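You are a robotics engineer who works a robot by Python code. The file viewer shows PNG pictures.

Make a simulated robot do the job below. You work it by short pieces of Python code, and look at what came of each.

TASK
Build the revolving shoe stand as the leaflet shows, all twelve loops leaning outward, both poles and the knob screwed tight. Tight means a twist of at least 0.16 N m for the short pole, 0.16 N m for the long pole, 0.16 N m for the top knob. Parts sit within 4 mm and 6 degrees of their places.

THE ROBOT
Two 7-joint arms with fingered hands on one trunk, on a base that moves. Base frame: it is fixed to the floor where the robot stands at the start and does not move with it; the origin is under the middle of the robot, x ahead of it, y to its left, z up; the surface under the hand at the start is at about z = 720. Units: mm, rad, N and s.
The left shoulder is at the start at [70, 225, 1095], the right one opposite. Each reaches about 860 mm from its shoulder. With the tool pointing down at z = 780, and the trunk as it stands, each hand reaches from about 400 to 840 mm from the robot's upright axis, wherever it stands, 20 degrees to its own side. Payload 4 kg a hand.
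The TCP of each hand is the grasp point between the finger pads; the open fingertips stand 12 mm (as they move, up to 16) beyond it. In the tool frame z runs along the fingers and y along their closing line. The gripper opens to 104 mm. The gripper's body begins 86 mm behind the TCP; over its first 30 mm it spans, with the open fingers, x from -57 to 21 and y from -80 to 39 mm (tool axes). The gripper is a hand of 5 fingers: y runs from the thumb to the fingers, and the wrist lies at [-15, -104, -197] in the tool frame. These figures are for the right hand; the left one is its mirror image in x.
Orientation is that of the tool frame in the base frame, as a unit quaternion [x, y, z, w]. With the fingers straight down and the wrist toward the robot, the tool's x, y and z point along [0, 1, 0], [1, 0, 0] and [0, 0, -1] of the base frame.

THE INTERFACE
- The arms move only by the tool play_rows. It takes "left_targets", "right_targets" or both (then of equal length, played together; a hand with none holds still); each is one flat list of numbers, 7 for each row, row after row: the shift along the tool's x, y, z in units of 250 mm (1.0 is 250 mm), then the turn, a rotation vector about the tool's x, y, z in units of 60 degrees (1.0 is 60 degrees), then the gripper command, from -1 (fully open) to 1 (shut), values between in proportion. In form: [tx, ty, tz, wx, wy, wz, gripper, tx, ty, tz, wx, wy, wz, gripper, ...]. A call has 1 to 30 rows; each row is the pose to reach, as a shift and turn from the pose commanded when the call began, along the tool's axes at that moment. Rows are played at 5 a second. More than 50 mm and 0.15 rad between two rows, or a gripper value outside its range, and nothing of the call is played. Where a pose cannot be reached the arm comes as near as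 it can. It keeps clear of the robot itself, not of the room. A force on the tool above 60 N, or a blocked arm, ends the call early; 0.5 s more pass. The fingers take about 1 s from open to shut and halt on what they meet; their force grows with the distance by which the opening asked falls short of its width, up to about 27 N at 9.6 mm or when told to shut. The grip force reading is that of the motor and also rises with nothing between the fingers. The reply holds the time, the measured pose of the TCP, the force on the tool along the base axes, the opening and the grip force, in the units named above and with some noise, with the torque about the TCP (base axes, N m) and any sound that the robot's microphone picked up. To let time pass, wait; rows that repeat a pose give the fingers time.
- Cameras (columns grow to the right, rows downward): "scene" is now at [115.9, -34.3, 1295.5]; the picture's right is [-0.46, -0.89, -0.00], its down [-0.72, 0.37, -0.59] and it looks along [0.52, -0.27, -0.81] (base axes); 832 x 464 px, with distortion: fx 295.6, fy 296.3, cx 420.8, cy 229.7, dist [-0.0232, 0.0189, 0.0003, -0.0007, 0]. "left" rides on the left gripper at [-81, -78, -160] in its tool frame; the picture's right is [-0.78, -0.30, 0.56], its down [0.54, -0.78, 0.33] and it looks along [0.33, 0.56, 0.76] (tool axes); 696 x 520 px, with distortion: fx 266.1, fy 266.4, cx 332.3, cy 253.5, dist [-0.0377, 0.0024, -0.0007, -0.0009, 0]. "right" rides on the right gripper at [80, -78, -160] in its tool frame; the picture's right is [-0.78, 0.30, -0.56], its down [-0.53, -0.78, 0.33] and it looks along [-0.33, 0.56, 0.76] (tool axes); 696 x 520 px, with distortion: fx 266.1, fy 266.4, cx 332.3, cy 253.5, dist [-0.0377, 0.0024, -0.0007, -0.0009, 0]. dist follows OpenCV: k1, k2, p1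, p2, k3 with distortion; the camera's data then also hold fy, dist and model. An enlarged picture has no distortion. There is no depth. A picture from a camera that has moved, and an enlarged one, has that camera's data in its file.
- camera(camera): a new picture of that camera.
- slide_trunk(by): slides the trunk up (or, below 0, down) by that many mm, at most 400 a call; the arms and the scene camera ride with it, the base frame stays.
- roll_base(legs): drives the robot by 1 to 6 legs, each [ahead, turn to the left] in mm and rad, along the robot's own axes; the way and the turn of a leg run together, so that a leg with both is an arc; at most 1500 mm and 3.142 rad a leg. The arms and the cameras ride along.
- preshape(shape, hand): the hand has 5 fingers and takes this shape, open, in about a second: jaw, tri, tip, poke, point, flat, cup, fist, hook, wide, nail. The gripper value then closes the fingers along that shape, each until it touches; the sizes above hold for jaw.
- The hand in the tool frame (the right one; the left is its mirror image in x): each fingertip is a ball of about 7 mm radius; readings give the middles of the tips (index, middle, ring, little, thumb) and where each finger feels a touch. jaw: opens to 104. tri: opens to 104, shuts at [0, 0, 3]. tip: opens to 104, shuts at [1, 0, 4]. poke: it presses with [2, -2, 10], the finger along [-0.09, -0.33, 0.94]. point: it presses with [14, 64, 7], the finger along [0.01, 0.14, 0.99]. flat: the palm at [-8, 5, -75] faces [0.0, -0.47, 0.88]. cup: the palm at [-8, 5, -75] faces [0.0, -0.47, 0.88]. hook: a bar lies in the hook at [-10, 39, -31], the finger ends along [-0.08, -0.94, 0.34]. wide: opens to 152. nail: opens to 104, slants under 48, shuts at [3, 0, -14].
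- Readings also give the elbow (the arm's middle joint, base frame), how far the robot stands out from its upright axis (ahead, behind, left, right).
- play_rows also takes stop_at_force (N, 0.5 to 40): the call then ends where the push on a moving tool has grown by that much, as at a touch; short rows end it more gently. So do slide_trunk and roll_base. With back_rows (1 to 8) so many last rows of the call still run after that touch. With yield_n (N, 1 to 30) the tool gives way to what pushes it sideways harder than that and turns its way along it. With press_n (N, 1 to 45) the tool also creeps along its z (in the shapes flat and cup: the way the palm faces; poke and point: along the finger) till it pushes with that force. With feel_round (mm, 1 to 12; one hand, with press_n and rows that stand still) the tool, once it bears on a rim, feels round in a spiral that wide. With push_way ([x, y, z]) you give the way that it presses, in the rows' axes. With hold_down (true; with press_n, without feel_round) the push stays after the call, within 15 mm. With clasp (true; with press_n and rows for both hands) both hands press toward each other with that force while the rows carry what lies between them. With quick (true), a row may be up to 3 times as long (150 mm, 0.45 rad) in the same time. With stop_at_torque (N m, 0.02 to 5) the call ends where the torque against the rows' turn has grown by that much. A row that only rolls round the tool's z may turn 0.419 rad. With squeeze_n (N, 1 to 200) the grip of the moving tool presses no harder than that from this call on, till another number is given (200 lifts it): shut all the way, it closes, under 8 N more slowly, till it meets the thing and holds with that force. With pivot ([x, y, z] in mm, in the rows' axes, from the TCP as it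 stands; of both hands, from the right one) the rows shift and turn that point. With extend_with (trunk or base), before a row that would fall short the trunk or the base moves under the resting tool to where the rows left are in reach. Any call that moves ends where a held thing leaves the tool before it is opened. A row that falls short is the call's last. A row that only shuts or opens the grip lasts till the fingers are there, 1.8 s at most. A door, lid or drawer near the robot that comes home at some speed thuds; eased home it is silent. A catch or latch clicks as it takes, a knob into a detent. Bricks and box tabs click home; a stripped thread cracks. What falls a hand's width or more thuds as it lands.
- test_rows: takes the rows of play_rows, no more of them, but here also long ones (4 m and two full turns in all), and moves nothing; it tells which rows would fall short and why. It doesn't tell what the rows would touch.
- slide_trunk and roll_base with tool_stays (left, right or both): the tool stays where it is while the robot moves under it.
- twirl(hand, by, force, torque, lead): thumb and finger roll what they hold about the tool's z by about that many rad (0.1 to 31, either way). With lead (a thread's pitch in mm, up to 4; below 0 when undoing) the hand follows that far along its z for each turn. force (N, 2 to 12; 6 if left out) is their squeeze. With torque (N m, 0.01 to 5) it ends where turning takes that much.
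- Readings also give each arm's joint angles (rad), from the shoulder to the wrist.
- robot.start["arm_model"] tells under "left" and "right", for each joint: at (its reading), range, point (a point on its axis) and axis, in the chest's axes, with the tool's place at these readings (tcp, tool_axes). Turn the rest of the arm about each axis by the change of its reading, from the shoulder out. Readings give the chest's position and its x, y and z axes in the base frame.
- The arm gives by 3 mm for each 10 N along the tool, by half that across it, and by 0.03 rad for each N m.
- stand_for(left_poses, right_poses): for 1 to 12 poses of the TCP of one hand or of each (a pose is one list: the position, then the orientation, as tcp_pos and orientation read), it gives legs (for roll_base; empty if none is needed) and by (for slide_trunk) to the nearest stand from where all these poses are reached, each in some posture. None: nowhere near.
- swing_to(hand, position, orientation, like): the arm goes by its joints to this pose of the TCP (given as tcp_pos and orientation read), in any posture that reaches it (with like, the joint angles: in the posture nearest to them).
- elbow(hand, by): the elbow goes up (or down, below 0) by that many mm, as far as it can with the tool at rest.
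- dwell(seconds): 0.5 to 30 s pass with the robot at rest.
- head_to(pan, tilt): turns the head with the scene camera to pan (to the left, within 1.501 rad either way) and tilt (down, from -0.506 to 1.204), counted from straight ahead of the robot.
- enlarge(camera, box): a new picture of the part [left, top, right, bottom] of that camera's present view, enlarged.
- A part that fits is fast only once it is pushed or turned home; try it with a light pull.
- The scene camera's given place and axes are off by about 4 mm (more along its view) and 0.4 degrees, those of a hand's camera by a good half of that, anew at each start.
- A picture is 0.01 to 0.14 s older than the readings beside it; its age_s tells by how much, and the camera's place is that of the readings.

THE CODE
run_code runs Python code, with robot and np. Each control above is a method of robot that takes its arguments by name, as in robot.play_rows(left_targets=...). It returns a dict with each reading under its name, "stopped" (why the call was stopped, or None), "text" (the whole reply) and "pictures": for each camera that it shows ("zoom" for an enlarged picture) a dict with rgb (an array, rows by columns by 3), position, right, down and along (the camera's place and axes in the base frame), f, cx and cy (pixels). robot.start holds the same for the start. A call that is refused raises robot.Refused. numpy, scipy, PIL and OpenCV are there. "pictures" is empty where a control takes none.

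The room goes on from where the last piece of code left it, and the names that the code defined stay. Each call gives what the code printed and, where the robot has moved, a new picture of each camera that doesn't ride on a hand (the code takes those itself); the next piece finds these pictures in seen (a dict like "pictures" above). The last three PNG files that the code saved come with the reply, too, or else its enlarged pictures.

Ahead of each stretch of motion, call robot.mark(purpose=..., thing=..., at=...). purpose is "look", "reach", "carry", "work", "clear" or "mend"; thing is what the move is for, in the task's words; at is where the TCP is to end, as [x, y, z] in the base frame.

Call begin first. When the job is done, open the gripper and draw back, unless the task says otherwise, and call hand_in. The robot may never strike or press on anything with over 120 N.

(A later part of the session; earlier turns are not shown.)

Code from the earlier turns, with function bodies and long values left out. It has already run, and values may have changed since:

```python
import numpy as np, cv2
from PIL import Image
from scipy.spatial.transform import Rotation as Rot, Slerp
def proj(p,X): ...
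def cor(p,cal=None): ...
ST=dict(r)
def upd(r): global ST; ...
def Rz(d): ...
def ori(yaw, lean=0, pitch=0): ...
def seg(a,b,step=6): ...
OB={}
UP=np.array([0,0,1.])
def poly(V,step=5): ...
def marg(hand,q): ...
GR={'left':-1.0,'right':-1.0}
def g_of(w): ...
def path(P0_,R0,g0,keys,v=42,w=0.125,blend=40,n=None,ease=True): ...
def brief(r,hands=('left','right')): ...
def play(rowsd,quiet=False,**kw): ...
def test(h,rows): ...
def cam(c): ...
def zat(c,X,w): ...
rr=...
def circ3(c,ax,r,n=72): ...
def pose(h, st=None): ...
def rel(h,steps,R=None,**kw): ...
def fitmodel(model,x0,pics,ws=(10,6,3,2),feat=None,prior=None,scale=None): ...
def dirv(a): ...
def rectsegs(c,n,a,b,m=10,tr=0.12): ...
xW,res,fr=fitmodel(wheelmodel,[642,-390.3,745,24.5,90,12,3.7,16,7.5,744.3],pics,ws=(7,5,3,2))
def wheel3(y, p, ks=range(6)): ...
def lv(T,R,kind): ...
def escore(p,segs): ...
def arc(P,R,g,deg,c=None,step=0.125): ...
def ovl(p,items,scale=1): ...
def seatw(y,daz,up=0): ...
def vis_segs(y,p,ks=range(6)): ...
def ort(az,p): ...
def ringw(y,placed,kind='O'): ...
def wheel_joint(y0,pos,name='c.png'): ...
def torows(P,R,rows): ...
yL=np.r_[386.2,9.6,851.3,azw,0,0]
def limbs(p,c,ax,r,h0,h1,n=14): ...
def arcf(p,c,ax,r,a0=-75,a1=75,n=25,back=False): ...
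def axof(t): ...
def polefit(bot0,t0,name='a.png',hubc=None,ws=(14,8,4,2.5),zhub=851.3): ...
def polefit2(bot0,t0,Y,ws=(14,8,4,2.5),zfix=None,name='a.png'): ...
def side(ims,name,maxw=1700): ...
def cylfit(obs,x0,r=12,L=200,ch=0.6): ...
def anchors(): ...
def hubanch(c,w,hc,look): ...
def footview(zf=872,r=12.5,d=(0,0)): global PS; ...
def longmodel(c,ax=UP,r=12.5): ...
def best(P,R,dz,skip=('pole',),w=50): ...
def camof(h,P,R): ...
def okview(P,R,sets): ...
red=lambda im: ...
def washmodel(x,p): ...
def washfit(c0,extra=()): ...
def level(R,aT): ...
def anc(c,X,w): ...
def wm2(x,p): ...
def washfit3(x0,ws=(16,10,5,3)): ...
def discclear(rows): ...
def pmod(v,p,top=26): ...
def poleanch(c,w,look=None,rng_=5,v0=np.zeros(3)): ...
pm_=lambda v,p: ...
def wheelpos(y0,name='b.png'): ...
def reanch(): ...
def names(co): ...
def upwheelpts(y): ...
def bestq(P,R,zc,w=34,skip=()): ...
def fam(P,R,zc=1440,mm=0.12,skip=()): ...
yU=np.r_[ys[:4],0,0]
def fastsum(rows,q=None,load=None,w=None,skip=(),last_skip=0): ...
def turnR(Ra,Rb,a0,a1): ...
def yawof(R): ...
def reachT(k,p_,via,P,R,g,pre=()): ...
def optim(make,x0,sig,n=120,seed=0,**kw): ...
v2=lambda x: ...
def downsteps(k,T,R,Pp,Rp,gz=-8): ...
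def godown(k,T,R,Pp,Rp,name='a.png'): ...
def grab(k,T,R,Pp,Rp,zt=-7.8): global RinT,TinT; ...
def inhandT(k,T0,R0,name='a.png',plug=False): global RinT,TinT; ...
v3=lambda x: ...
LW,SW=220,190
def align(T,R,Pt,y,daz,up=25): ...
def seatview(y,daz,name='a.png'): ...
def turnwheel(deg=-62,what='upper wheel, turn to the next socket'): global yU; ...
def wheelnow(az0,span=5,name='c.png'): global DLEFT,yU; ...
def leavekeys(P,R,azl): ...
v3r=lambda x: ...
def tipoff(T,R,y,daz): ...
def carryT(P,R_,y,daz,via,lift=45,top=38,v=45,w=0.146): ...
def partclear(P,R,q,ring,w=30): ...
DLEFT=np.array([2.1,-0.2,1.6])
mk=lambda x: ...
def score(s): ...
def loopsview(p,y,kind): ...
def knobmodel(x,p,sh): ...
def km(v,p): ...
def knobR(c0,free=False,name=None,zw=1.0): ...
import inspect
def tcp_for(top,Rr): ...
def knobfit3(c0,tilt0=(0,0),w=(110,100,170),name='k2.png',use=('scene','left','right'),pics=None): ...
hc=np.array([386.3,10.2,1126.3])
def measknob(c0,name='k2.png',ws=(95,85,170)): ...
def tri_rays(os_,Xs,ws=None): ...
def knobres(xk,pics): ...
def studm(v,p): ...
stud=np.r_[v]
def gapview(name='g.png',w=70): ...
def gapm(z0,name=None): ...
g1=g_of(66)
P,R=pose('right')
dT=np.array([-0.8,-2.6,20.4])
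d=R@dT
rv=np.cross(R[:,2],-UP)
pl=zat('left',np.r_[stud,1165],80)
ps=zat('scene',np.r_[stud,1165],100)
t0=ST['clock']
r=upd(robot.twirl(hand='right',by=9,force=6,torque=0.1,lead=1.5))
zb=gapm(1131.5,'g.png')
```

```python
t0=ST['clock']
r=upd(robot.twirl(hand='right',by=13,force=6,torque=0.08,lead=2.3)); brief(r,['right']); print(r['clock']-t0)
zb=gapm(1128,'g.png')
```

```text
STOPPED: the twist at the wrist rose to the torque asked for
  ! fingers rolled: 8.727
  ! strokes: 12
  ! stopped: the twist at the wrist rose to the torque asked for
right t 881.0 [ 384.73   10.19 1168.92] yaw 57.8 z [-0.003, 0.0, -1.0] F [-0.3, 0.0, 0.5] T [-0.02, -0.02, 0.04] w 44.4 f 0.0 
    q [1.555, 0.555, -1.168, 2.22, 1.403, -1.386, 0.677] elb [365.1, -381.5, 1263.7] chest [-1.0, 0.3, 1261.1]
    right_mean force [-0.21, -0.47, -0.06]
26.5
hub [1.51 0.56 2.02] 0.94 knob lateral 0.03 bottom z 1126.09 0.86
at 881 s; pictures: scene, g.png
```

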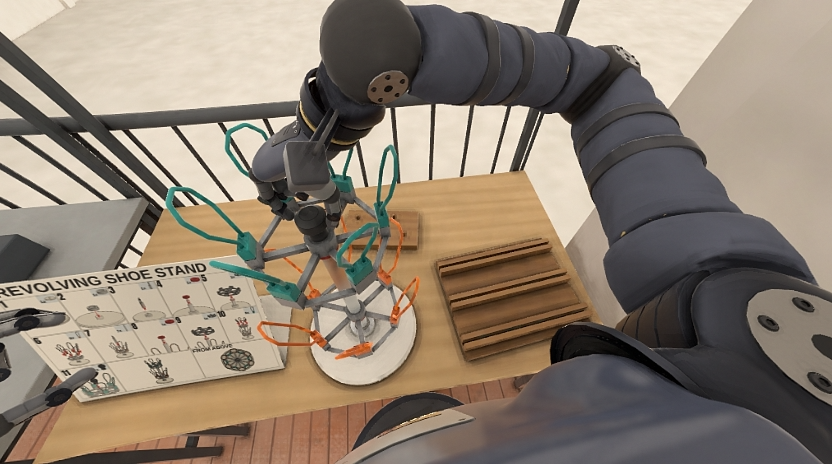

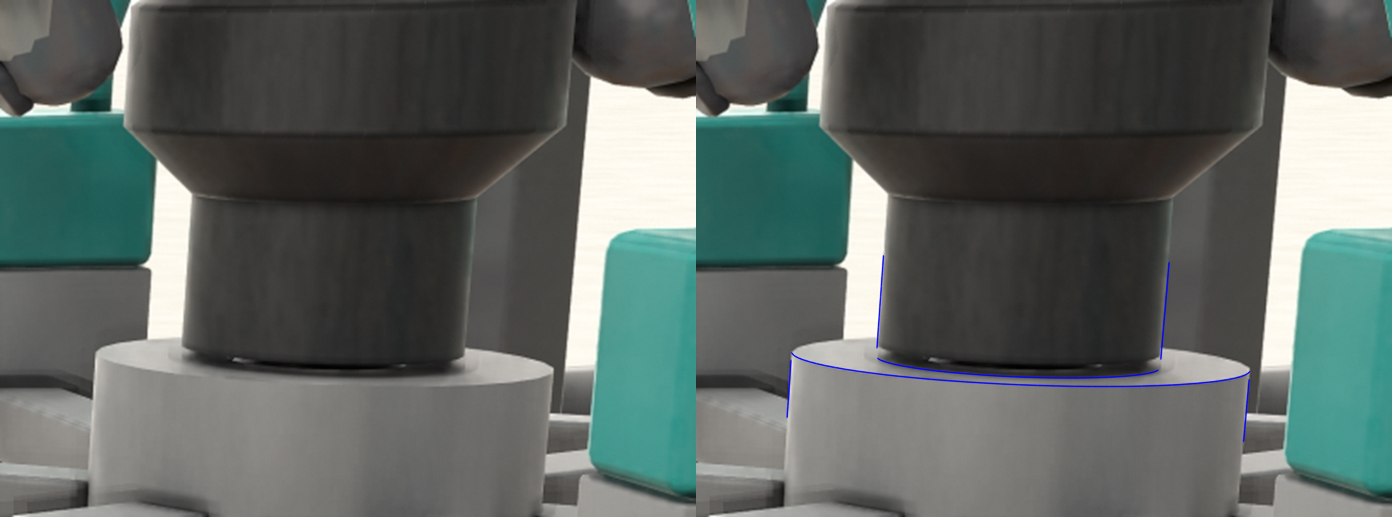

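```python
ref_s=cam('scene'); ref_l=cam('left')
r=rel('right',[((0,0,-1),1),((0,0,-1),1),((0,0,-1),1)],squeeze_n=200)
```

```text
! right joints allow a turn about the tool's z of: [2.793, -3.491]
right t 882.7 [ 383.05   10.04 1167.88] yaw 57.8 z [-0.005, -0.001, -1.0] F [-0.6, 0.0, 1.0] T [-0.02, 0.04, 0.03] w 31.1 f 26.7 
    q [1.553, 0.557, -1.169, 2.224, 1.401, -1.386, 0.677] elb [365.1, -381.5, 1263.7] chest [-0.8, 0.3, 1261.1]
    right_mean force [-0.12, 0.08, 0.95]
    right_touch [[-1.0, 20.1, 3.5], None, None, None, [-0.4, -19.9, 4.0]]
    right joints allow a turn about the tool's z of [2.793, -3.491]
at 883 s; pictures: scene
```

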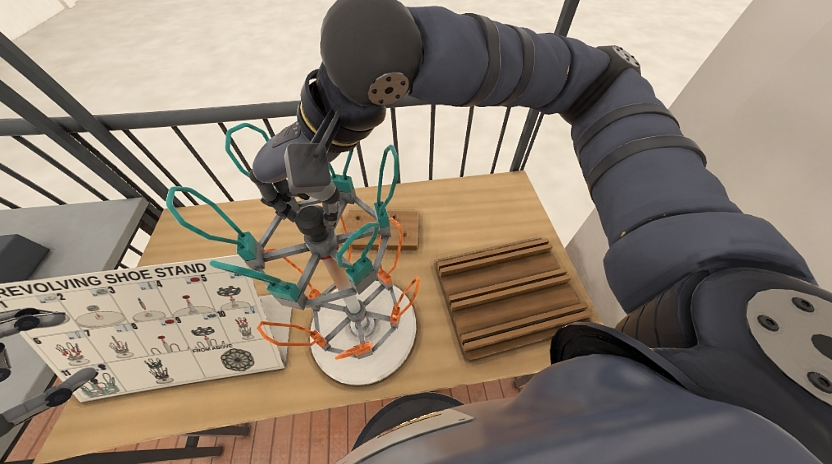

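```python
r=rel('right',[((0,0,0),1,(0,0,-0.035*(i+1))) for i in range(24)],stop_at_torque=0.25)
print(r['text'])
```

```text
STOPPED: stopped in row 9 (right hand): the torque grew by the amount asked; the commanded pose is now the measured one
  ! right joints allow a turn about the tool's z of: [2.443, -3.84]
  ! stopped in row 9 (right hand): the torque grew by the amount asked; the commanded pose is now the measured one
right t 885.7 [ 384.82    9.69 1167.52] yaw 42.9 z [0.001, -0.0, -1.0] F [0.1, -0.6, 0.4] T [-0.02, 0.03, 0.24] w 29.1 f 26.9 
    q [1.602, 0.508, -1.208, 2.267, 1.286, -1.503, 1.005] elb [372.4, -363.9, 1280.2] chest [-0.9, 0.1, 1261.2]
    right_touch [[-0.8, 19.7, 4.3], None, None, None, [1.2, -20.8, 2.8]]
    right joints allow a turn about the tool's z of [2.443, -3.84]
clock: 885.7
left_tcp_pos: [350.0, 300.0, 1120.4]
left_orientation: [0.706, 0.483, -0.033, 0.517]
left_contact_force: [0.3, -0.5, -0.2]
left_wrist_torque: [-0.02, 0.01, 0.01]
left_width: 56.1
left_finger_force: 0.0
left_shape: tri
left_fingertips: [[-9.0, 34.2, 4.2], [9.0, 35.0, 3.7], [24.3, -7.1, -55.8], [37.1, -8.7, -60.7], [-0.1, -36.1, 3.3]]
left_joint angles: [0.991, 1.997, -1.721, 2.307, -2.288, -0.749, -2.251]
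left_elbow: [-38.0, 532.5, 1325.7]
right_tcp_pos: [384.7, 10.0, 1167.1]
right_orientation: [0.4, 0.917, 0.0, 0.0]
right_contact_force: [0.1, -0.6, 0.4]
right_wrist_torque: [-0.02, 0.03, 0.24]
right_width: 29.1
right_finger_force: 26.9
right_shape: tip
right_fingertips: [[-1.0, 24.0, 3.6], [-9.8, -2.5, -59.0], [-24.5, -5.2, -66.2], [-37.3, -5.0, -70.9], [1.1, -23.5, 2.4]]
right_touch: [[-0.8, 19.7, 4.3], -, -, -, [1.2, -20.8, 2.8]]
right_joint angles: [1.602, 0.508, -1.208, 2.267, 1.286, -1.503, 1.005]
right_elbow: [372.4, -363.9, 1280.2]
right joints allow a turn about the tool's z of: [2.443, -3.84]
trunk travel left (down, up): [-757.0, 183.0]
robot x, y, heading: [4.0, -0.4, 0.015]
stands out: [444.0, 270.0, 597.0, 441.0]
chest position: [-0.9, 0.1, 1261.2]
chest axes: [[0.9999, 0.0121, -0.0001], [-0.0121, 0.9999, 0.0002], [0.0001, -0.0002, 1.0]]
head pan, tilt: [-0.421, 0.949]
stopped in row 9 (right hand): the torque grew by the amount asked; the commanded pose is now the measured one
at 886 s; pictures: scene
```

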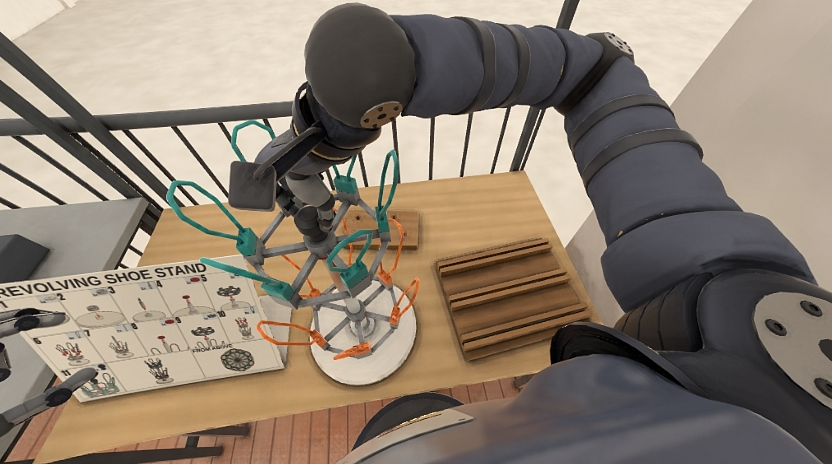

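```python
Ts=[]
for i in range(12):
    rr=robot.camera(camera='left')
    Ts.append(rr['right_wrist_torque'])
Ts=np.array(Ts); print(Ts.mean(0).round(3),Ts.std(0).round(3),rr['clock'])
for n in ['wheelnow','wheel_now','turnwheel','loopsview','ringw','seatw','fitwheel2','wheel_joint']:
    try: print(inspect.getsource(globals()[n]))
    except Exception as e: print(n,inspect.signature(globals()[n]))
print(yU,yL)
now_s=cam('scene'); now_l=cam('left')
side([ref_s['rgb'][90:400,140:460].repeat(2,0).repeat(2,1),now_s['rgb'][90:400,140:460].repeat(2,0).repeat(2,1)],'a.png')
side([ref_l['rgb'][80:,400:].repeat(2,0).repeat(2,1),now_l['rgb'][80:,400:].repeat(2,0).repeat(2,1)],'b.png')
```

```text
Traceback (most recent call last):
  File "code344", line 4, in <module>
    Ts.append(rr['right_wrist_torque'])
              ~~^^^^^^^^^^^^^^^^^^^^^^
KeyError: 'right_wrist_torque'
at 886 s; pictures: none, as the robot has not moved
```

```python
print(rr.keys())
print(yU,yL)
now_s=cam('scene'); now_l=cam('left')
side([ref_s['rgb'][90:400,140:460].repeat(2,0).repeat(2,1),now_s['rgb'][90:400,140:460].repeat(2,0).repeat(2,1)],'a.png')
side([ref_l['rgb'][80:,400:].repeat(2,0).repeat(2,1),now_l['rgb'][80:,400:].repeat(2,0).repeat(2,1)],'b.png')
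```

```text
dict_keys(['stopped', 'text', 'taken', 'pictures'])
[ 386.71   10.39 1126.3  -158.58    0.      0.  ] [ 386.2     9.6   851.3  -125.12    0.      0.  ]
at 886 s; pictures: a.png, b.png
```

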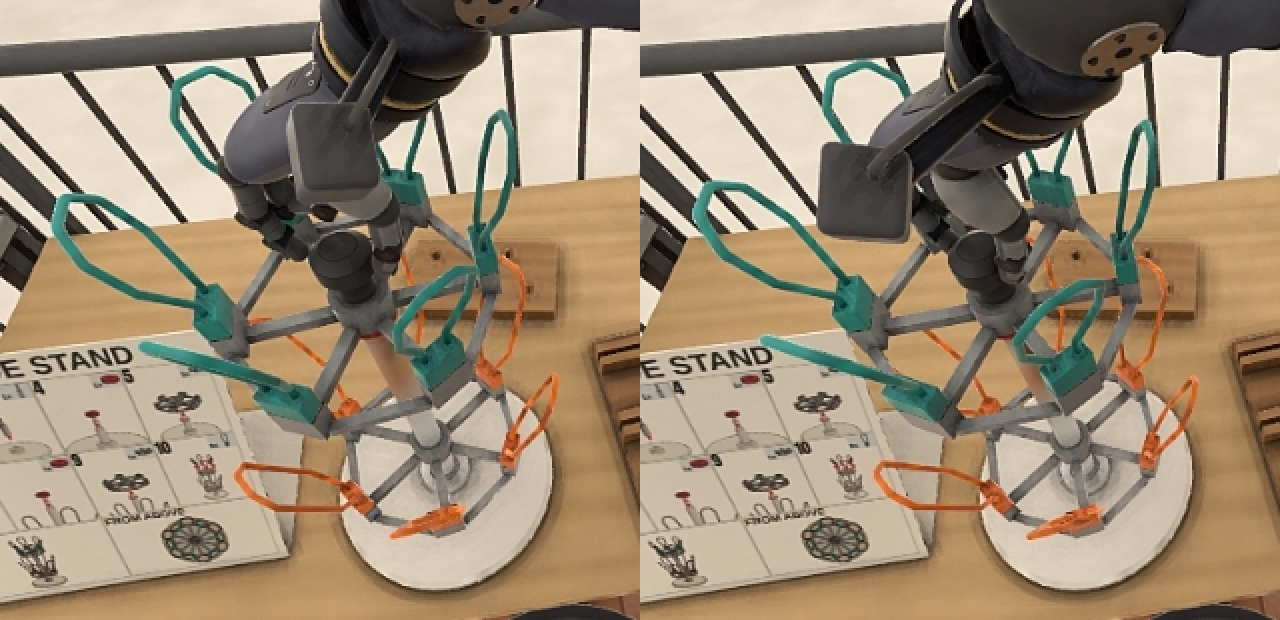

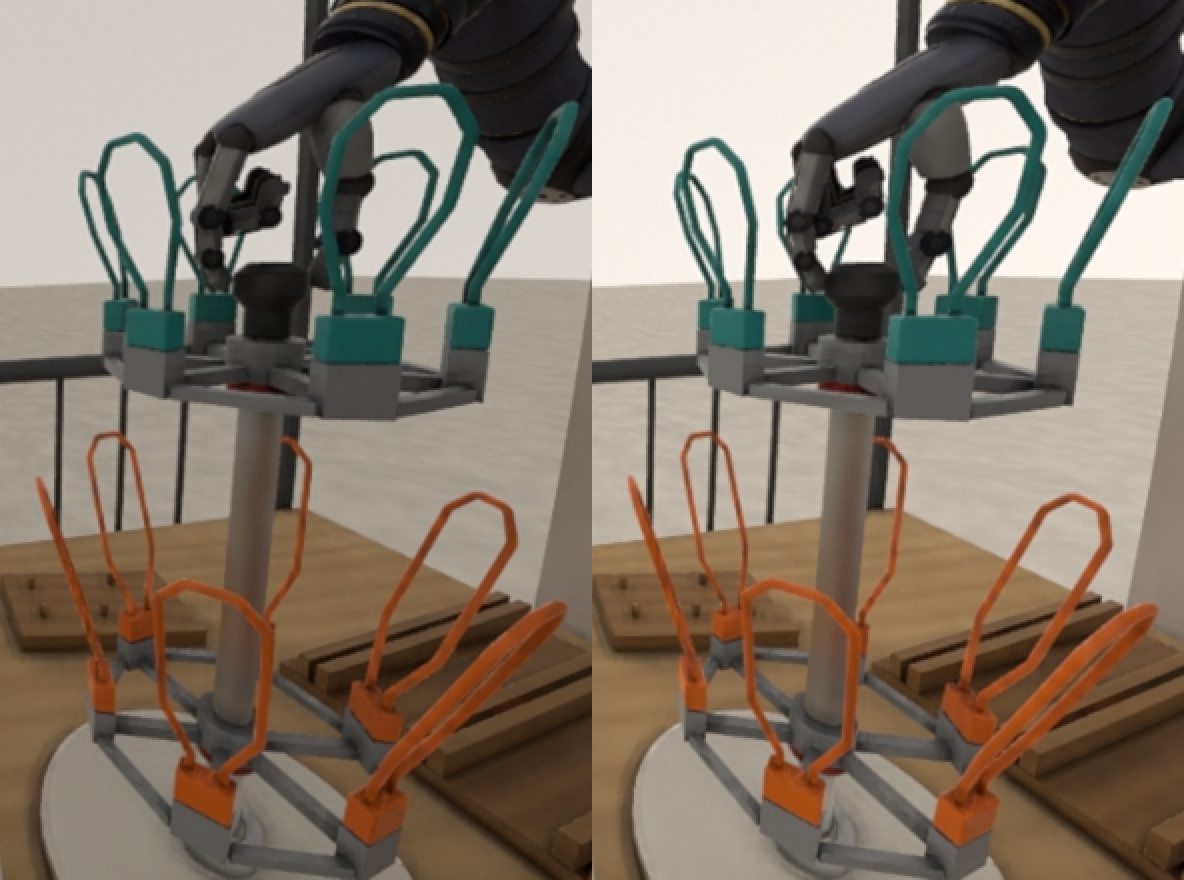

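```python
robot.mark(purpose='clear',thing='top knob',at=[385,10,1168])
r=rel('right',[((0,0,0),g_of(44)),((0,0,0),g_of(58))])
def azfit(y0,span=9,name=None,w=(230,260)):
    ps=[zat('scene',y0[:3],w[0]),zat('left',y0[:3],w[1])]; Vs={id(p):vis_segs(y0,p) for p in ps}; out=[]; ims=[]
    for p in ps:
        model=lambda y,p:[X[i] for X,i in zip(wheel3(y,p),Vs[id(p)]) if i is not None]
        d0=DLEFT if p['cam']=='left' else np.zeros(3)
        view=cor(p)['position']-y0[:3]; view/=np.linalg.norm(view); e1=np.cross(UP,view); e1/=np.linalg.norm(e1); e2=np.cross(view,e1)
        cand=[(escore(p,model(y0+np.r_[d0+a1*e1+a2*e2,a,0,0],p)),a,a1,a2) for a in np.arange(-span,span+.1,0.75) for a1 in(-2,-1,0,1,2) for a2 in(-2,-1,0,1,2)]
        _,a,a1,a2=max(cand); x0=y0+np.r_[d0+a1*e1+a2*e2,a,0,0]
        y,res,fr=fitmodel(model,x0,[p],ws=(4,3,2,1.5),scale=[1,1,1,1,.01,.01],prior=lambda v:np.r_[(v[:3]-y0[:3]-d0)*1.0,v[4:]*100])
        print(p['cam'],y[:3].round(1),'az %.2f (mod60 %.2f)'%(y[3],y[3]%60),np.degrees(y[4:]).round(2),round(res,2),round(fr,2)); out.append(y); ims.append(ovl(p,model(y,p)))
    if name: side(ims,name)
    return out
print(SW,LW,DLEFT)
oU=azfit(np.r_[386.3,10.2,1126.3,-160,0,0],name='a.png',w=(SW,LW))
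oL=azfit(np.r_[yL[:3],-126,0,0],span=5,name='b.png',w=(130,200))
```

```text
! right joints allow a turn about the tool's z of: [2.443, -3.84]
right t 887.5 [ 384.43   10.28 1167.7 ] yaw 42.4 z [0.0, -0.003, -1.0] F [-0.8, 0.3, 0.0] T [0.0, -0.01, 0.01] w 58.4 f 0.0 
    q [1.604, 0.506, -1.208, 2.269, 1.283, -1.508, 1.016] elb [376.3, -366.0, 1281.0] chest [-0.8, 0.4, 1261.1]
    right_mean force [-0.04, 0.0, 0.01]
    right joints allow a turn about the tool's z of [2.443, -3.84]
190 220 [ 2.1 -0.2  1.6]
scene [ 386.3   10.5 1126.5] az -930081.79 (mod60 38.21) [-0.02  0.02] 0.11 0.95
left [ 388.4   10.  1125.7] az 241449.37 (mod60 9.37) [ 3.38 -7.1 ] 0.24 0.91
scene [385.9  10.  851.3] az -131103.36 (mod60 56.64) [ 0.   -0.02] 0.27 0.93
left [387.9   8.7 852.4] az 4211966660.78 (mod60 20.78) [ 0.08 -0.19] 0.47 0.9
at 888 s; pictures: scene, a.png, b.png
```

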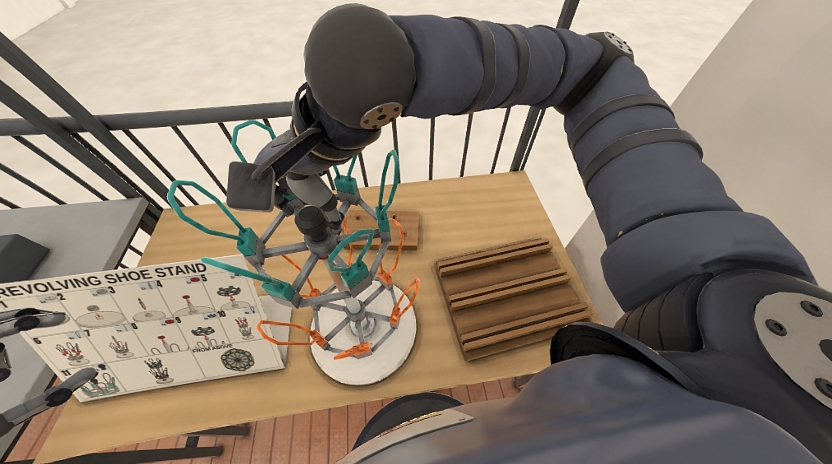

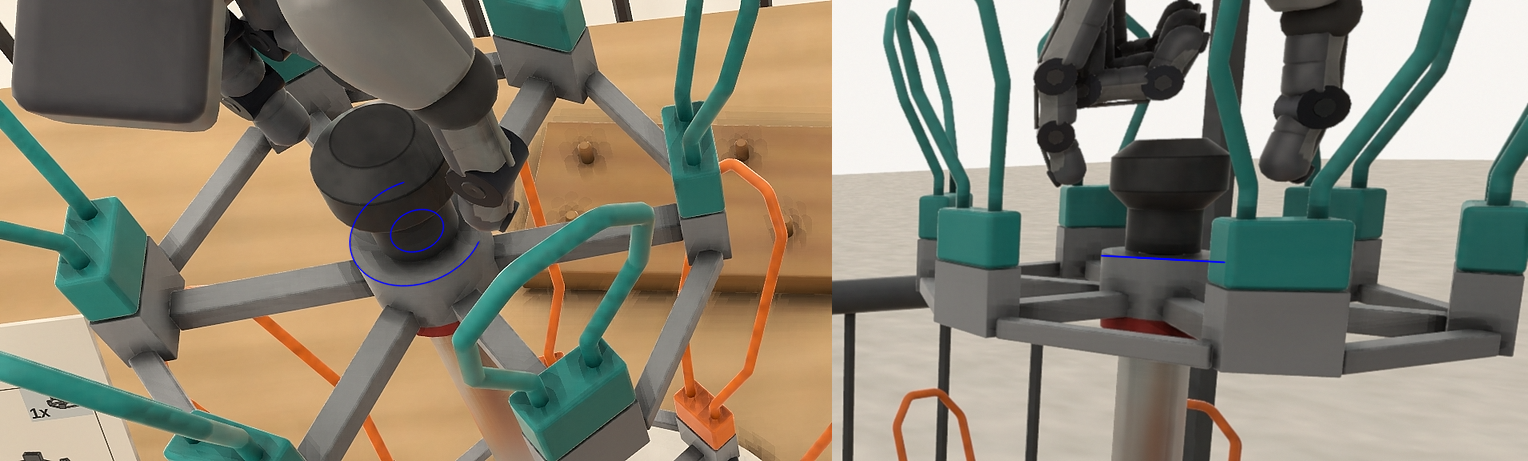

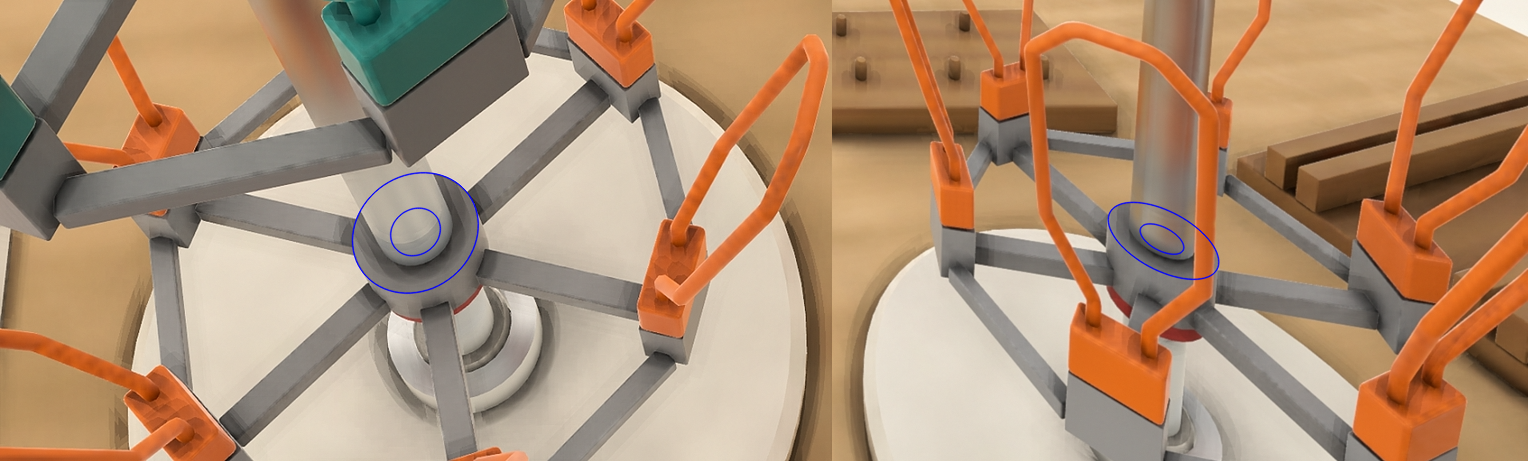

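```python
def wm4(y,p,g):
    zs,hw,th=g; o=cor(p)['position']; out=[]
    zt=y[2]+xW[2]-xW[9]
    for k in range(6):
        n=dirv(y[3]+60*k); t=np.cross(UP,n); c=np.array([y[0],y[1],y[2]+zs]); s0=np.sign((o-c)@t)
        out+=[seg(c+n*30+t*s*hw,c+n*76+t*s*hw,4) for s in(1,-1)]+[seg(c+n*30+t*s0*hw-UP*th,c+n*76+t*s0*hw-UP*th,4)]
        cs=np.array([y[0],y[1],zt])+n*xW[4]; oa,ob=xW[7:9]
        for X,nn in zip(rectsegs(cs,n,oa,ob),(n,-t,-n,t)):
            if (o-X.mean(0))@nn>20: out.append(X)
        for sa in(1,-1):
            for sb in(1,-1):
                V=cs+n*ob*sb+t*oa*sa
                if (o-V)@(n*sb)>0 or (o-V)@(t*sa)>0: out.append(seg(V-UP*2,V-UP*18,2.5))
    return out
def azfit(y0,g0,span=9,name=None,w=(230,260),freeg=False,cams=('scene','left')):
    out=[]; ims=[]
    for c,ww in zip(cams,w):
        p=zat(c,y0[:3],ww); d0=DLEFT if c=='left' else np.zeros(3)
        view=cor(p)['position']-y0[:3]; view/=np.linalg.norm(view); e1=np.cross(UP,view); e1/=np.linalg.norm(e1); e2=np.cross(view,e1)
        cand=[(escore(p,wm4(y0+np.r_[d0+a1*e1+a2*e2,a],p,g0)),a,a1,a2) for a in np.arange(-span,span+.1,0.6) for a1 in(-1,0,1) for a2 in(-1,0,1)]
        _,a,a1,a2=max(cand); x0=np.r_[y0+np.r_[d0+a1*e1+a2*e2,a],g0]; yb=x0[:4].copy()
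        def model(x,p):
            # fixed visibility taken from the start value
            Rm=Rz(x[3]-yb[3]); return [(X-yb[:3])@Rm.T+x[:3] for X in wm4(yb,p,x[4:])]
        y,res,fr=fitmodel(model,x0,[p],ws=(5,3,2,1.5),prior=lambda v:np.r_[(v[:3]-y0[:3]-d0)*1.0,(v[4:]-g0)*(0.5 if freeg else 50)])
        print(c,y[:3].round(1),'az %.2f (mod60 %.2f)'%(y[3],y[3]%60),y[4:].round(2),round(res,2),round(fr,2)); out.append(y); ims.append(ovl(p,model(y,p)))
    if name: side(ims,name)
    return out
best=None
p=zat('scene',hc,SW)
cand=[(escore(p,wm4(np.r_[hc,a],p,(zs,hw,th))),a,zs,hw,th) for a in np.arange(-164,-154,1.) for zs in np.arange(-16,-5,1.) for hw in(3.5,4,5) for th in(6,8)]
print(sorted(cand)[-4:])
g0=np.array(max(cand)[2:])
oU=azfit(np.r_[hc,max(cand)[1]],g0,span=3,name='a.png',w=(SW,LW),freeg=True)
oL=azfit(np.r_[yL[:3],-126],oU[0][4:],span=4,name='b.png',w=(130,200))
```

```text
[(np.float64(86.93759741087874), np.float64(-160.0), np.float64(-15.0), 5, 6), (np.float64(90.4336907042993), np.float64(-161.0), np.float64(-16.0), 5, 8), (np.float64(92.14300354308929), np.float64(-160.0), np.float64(-16.0), 5, 8), (np.float64(92.36351775759923), np.float64(-160.0), np.float64(-15.0), 5, 8)]
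scene [ 386.2   10.4 1126.6] az -160.58 (mod60 19.42) [-15.84   4.62   9.53] 0.27 0.94
left [ 388.7    9.5 1128.2] az -160.59 (mod60 19.41) [-15.6    4.61   9.7 ] 0.37 0.93
scene [386.1  10.  851. ] az -125.90 (mod60 54.10) [-15.84   4.73   9.53] 0.31 0.92
left [387.7   9.3 852.8] az -125.90 (mod60 54.10) [-15.84   4.55   9.53] 0.3 0.91
at 888 s; pictures: a.png, b.png
```

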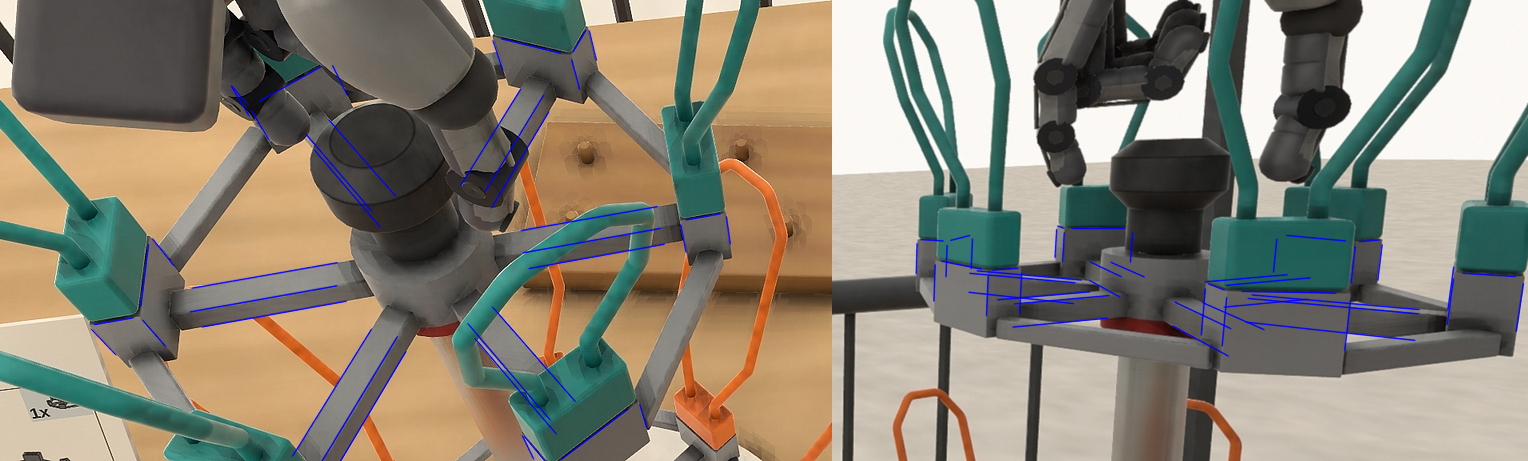

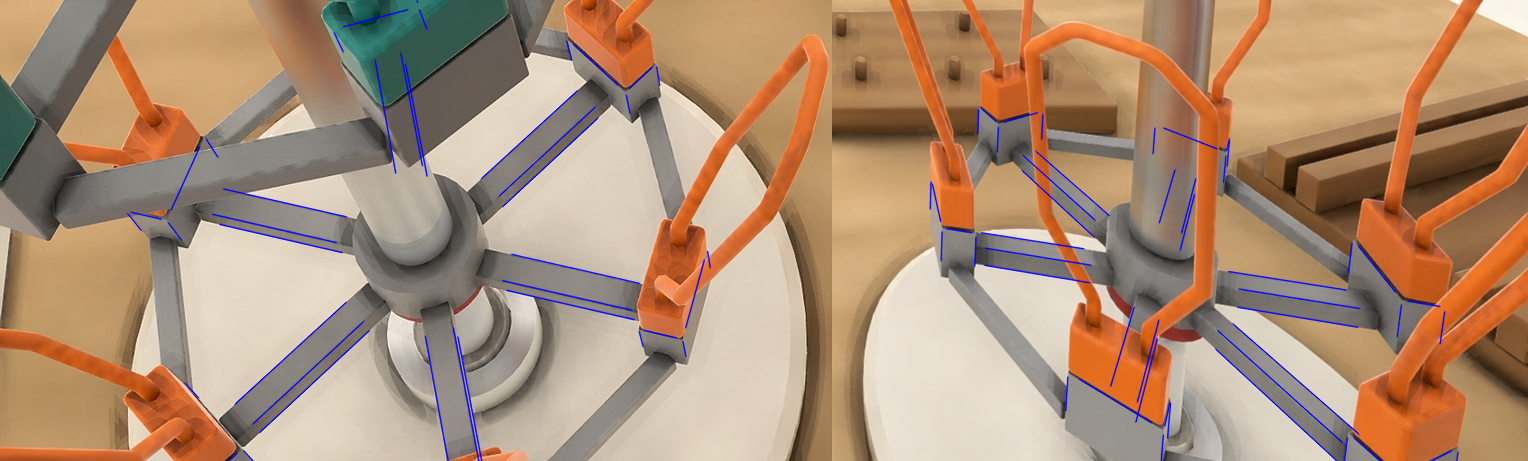

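```python
yU=np.r_[386.2,10.3,1126.3,-160.58,0,0]; yL=np.r_[386.1,10.0,851.2,-125.9,0,0]
OB['wheelU']=upwheelpts(yU); OB['ringU']=ringw(yU,range(0,360,60),'T'); ring=OB['ringU']
T_,R_=seatw(yU,60); V=lv(T_,Rot.from_rotvec(R_[:,1]*np.radians(1.0)).as_matrix()@R_,'T'); print(V.round(1))
top=V[np.argsort(-V[:,2])[:2]].mean(0); print(top)
ims=[]
for c,w in(('scene',110),('left',90),('right',260)):
    try:
        p=zat(c,top-UP*20,w); ims.append(ovl(p,loopsview(p,yU,'T')))
    except Exception as e: print(c,e)
side(ims,'a.png')
```

```text
[[ 375.9  -77.5 1152.6]
 [ 390.9  -95.1 1197.9]
 [ 389.2 -104.4 1226.9]
 [ 375.6 -107.  1242.7]
 [ 353.8 -102.9 1242.7]
 [ 342.   -95.5 1226.9]
 [ 343.7  -86.3 1197.9]
 [ 364.1  -75.3 1152.6]]
[ 364.67 -104.96 1242.72]
at 888 s; pictures: a.png
```

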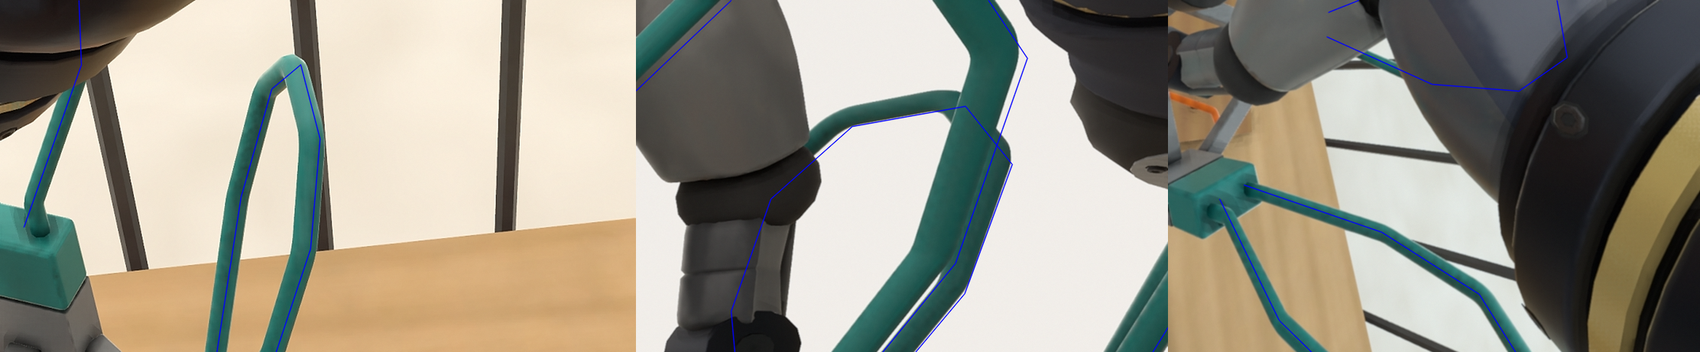

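```python
P,R=pose('right'); a0=yawof(R); bar=np.array([364.7,-104.6,1243.3])
R1=ori(76)
Pg=bar-R1@np.array([0.6,0,3.6]); print(Pg)
keys=[(P+UP*45,ori(a0+3),g_of(56),25),(np.r_[P[0]-3,P[1]-22,1282],ori(a0+14),g_of(40),35),(np.r_[Pg[:2],1284],R1,g_of(26),25),(Pg,R1,g_of(24))]
rows=path(P,R,GR['right'],keys,v=32)
test('right',rows+arc(Pg,R1,1,5,c=yU[:3]))
q=np.array(ST['right_joint angles'])
for i,(p_,r_,g_) in enumerate(rows):
    q,o=partclear(p_,r_,q,ring,52*(1-g_)); print(i,p_.round(),round(yawof(r_)),round(float(marg('right',q)),2),o)
```

```text
[ 365.28 -104.75 1246.9 ]
every row is in reach
right fingertips at the last pose, as now bent (base frame): [[382.0, -71.0, 1244.0], [385.0, -112.0, 1295.0], [400.0, -117.0, 1304.0], [412.0, -120.0, 1310.0], [370.0, -143.0, 1245.0]]
0 [ 384.   10. 1177.] 43 0.26 {'wrist': 56, 'body': 61, 'thumb': 43, 'finger': 43, 'cam': 75, 'fore': 73, 'elbz': 1283}
1 [ 384.   10. 1196.] 44 0.29 {'wrist': 71, 'body': 69, 'thumb': 50, 'finger': 53, 'cam': 93, 'fore': 89, 'elbz': 1293}
2 [ 384.    6. 1224.] 47 0.33 {'wrist': 93, 'body': 84, 'thumb': 62, 'finger': 67, 'cam': 118, 'fore': 112, 'elbz': 1305}
3 [ 383.   -2. 1252.] 52 0.38 {'wrist': 115, 'body': 103, 'thumb': 64, 'finger': 80, 'cam': 144, 'fore': 135, 'elbz': 1314}
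4 [ 381.  -16. 1272.] 56 0.42 {'wrist': 132, 'body': 117, 'thumb': 60, 'finger': 91, 'cam': 164, 'fore': 155, 'elbz': 1317}
5 [ 377.  -37. 1282.] 62 0.43 {'wrist': 139, 'body': 122, 'thumb': 47, 'finger': 86, 'cam': 176, 'fore': 170, 'elbz': 1312}
6 [ 372.  -65. 1283.] 68 0.42 {'wrist': 142, 'body': 120, 'thumb': 31, 'finger': 62, 'cam': 186, 'fore': 184, 'elbz': 1299}
7 [ 367.  -92. 1283.] 73 0.42 {'wrist': 147, 'body': 115, 'thumb': 28, 'finger': 39, 'cam': 196, 'fore': 198, 'elbz': 1287}
8 [ 365. -104. 1271.] 76 0.4 {'wrist': 139, 'body': 100, 'thumb': 21, 'finger': 21, 'cam': 189, 'fore': 196, 'elbz': 1275}
9 [ 365. -105. 1255.] 76 0.37 {'wrist': 124, 'body': 85, 'thumb': 10, 'finger': 11, 'cam': 175, 'fore': 186, 'elbz': 1266}
10 [ 365. -105. 1247.] 76 0.35 {'wrist': 117, 'body': 77, 'thumb': 7, 'finger': 8, 'cam': 168, 'fore': 180, 'elbz': 1261}
at 888 s; pictures: scene
```

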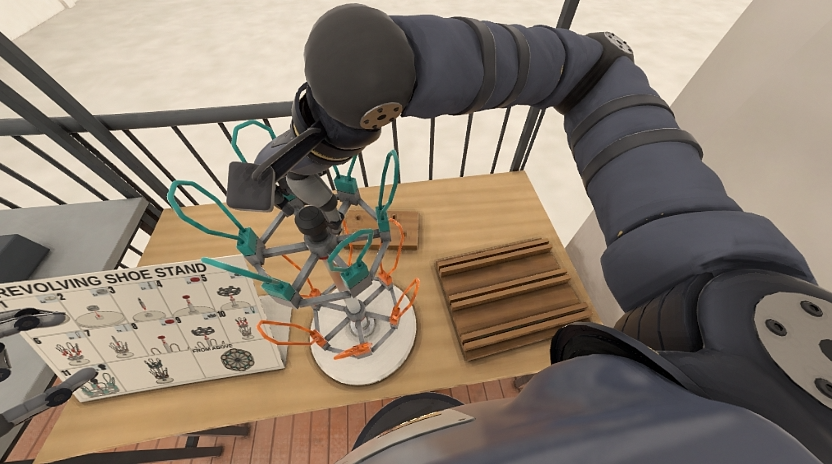

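```python
robot.mark(purpose='reach',thing='upper wheel, by a teal loop',at=[float(x) for x in Pg])
r=play({'right':rows}); print(ST['right_fingertips'])
P,R=pose('right')
ims=[]
for c,w in(('scene',70),('left',60),('right',130)):
    p=zat(c,bar,w); ims.append(p['rgb'])
side(ims,'a.png')
```

```text
! right joints allow a turn about the tool's z of: [3.491, -2.967]
right t 890.2 [ 365.38 -104.13 1248.51] yaw 76.0 z [0.002, -0.003, -1.0] F [0.2, 0.5, 0.3] T [-0.01, -0.01, -0.02] w 23.8 f 0.1 
    q [1.499, 0.824, -0.794, 2.162, 1.901, -1.546, 0.112] elb [312.4, -455.2, 1261.8] chest [-0.8, 0.7, 1263.5]
    right joints allow a turn about the tool's z of [3.491, -2.967]
[[-0.1, 18.8, 5.0], [-9.3, -4.2, -46.4], [-25.0, -6.9, -55.0], [-36.8, -8.7, -62.2], [0.7, -20.5, 2.8]]
at 890 s; pictures: scene, a.png
```

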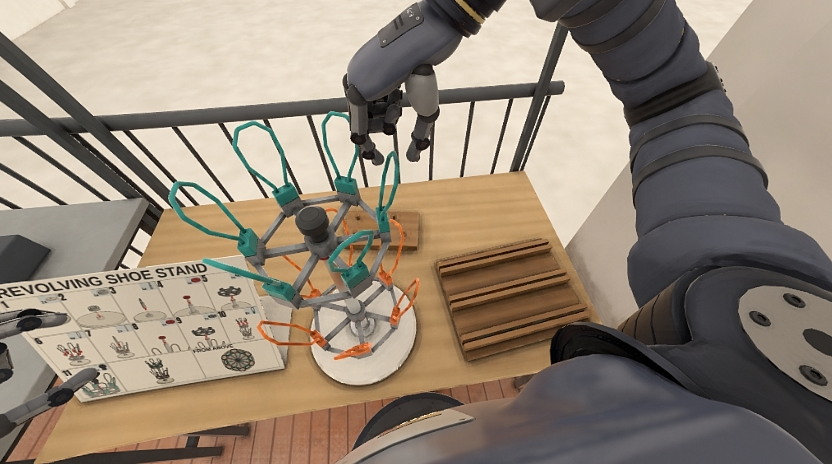

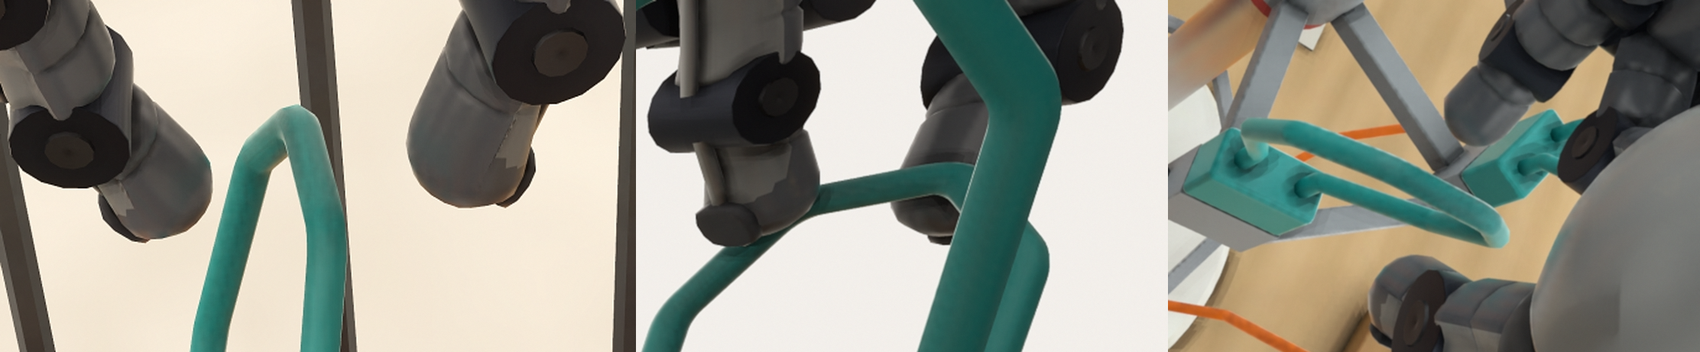

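```python
P,R=pose('right'); tp=np.array(ST['right_fingertips'])[[0,4]]@R.T+P
ims=[]; pp={}
for c,w in(('scene',70),('left',60),('right',130)):
    p=zat(c,bar,w); pp[c]=p; o=cor(p)['position']
    ims.append(ovl(p,[poly(V)]+[circ3(t,t-o,7) for t in tp]))
    print(c,proj(cor(p),V[3:5]).round(),proj(cor(p),tp).round())
Image.fromarray(ims[0]).save('a.png'); side(ims[1:],'b.png')
```

```text
scene [[404. 158.]
 [444. 309.]] [[216. 244.]
 [625. 188.]]
left [[231. 283.]
 [452. 243.]] [[201. 260.]
 [472. 237.]]
right [[408. 294.]
 [281. 228.]] [[394. 144.]
 [310. 389.]]
at 890 s; pictures: a.png, b.png
```

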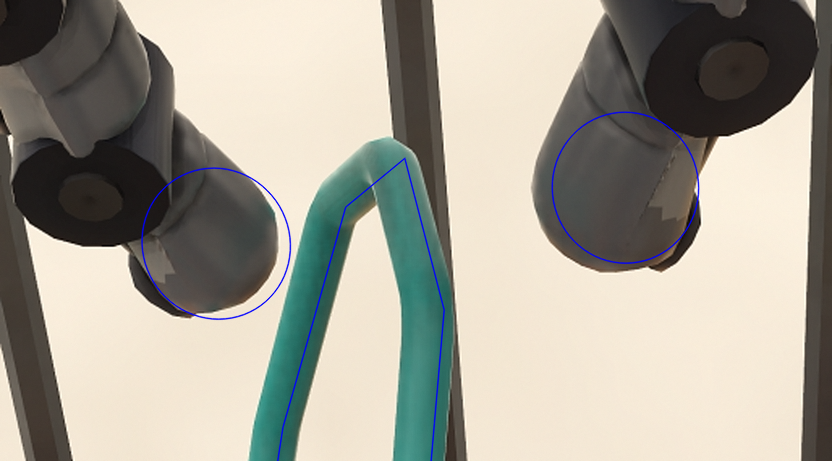

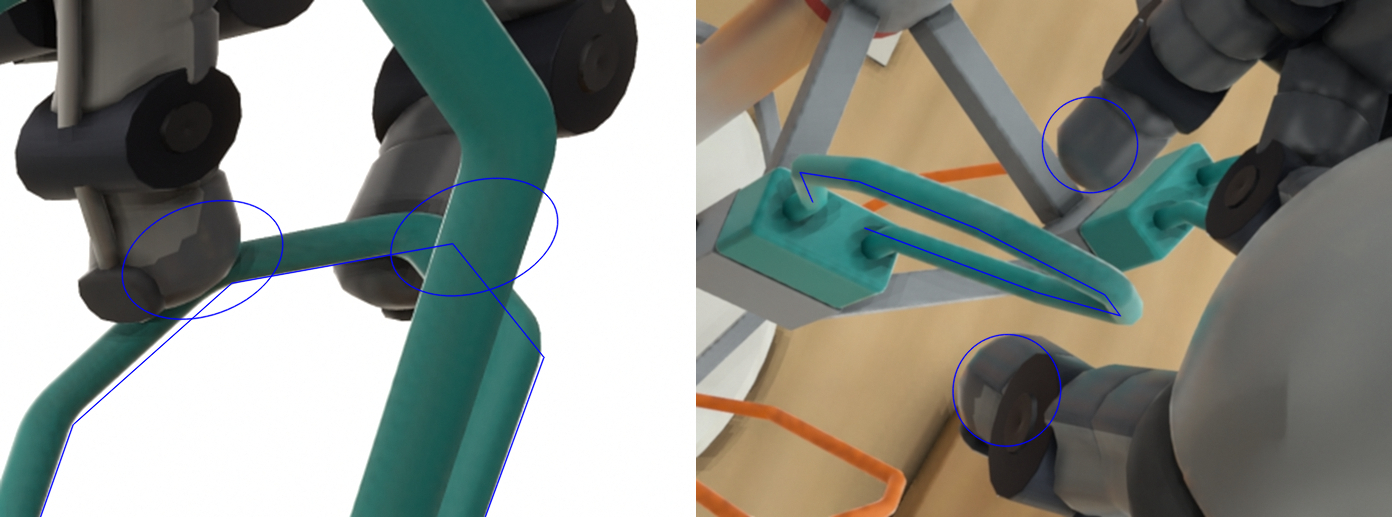

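```python
def arcsteps(deg,fr,g):
    P,R=pose('right'); c=np.r_[yU[:2],P[2]]
    return [(Rz(deg*f)@(P-c)-(P-c),g,(0,0,np.radians(deg*f))) for f in fr]
st=arcsteps(4.7,[.15,.4,.7,.92,1,1],1)
robot.mark(purpose='work',thing='upper wheel, turn to 30 degrees from the lower one',at=[float(x) for x in P+st[-1][0]])
r=rel('right',[((0,0,0),1)]+st,squeeze_n=4)
oU=azfit(np.r_[hc,-156.5],g0,span=4,name='a.png',w=(SW,LW))
```

```text
! right joints allow a turn about the tool's z of: [3.665, -2.793]
right t 892.6 [ 375.1  -107.46 1246.55] yaw 80.7 z [0.005, -0.001, -1.0] F [0.4, -0.4, 0.2] T [-0.02, -0.01, 0.02] w 0.0 f 4.0 
    q [1.473, 0.812, -0.785, 2.108, 1.925, -1.562, -0.012] elb [315.9, -448.5, 1254.8] chest [-1.0, 0.6, 1263.5]
    right_touch [[1.1, 3.2, 5.6], None, None, None, [-0.1, -1.2, 5.4]]
    right joints allow a turn about the tool's z of [3.665, -2.793]
scene [ 385.8   10.2 1127. ] az -156.79 (mod60 23.21) [-16.14   5.     8.  ] 0.47 0.86
left [ 388.5    9.1 1129.7] az -156.60 (mod60 23.40) [-16.82   5.     8.  ] 0.43 0.88
at 893 s; pictures: scene, a.png
```

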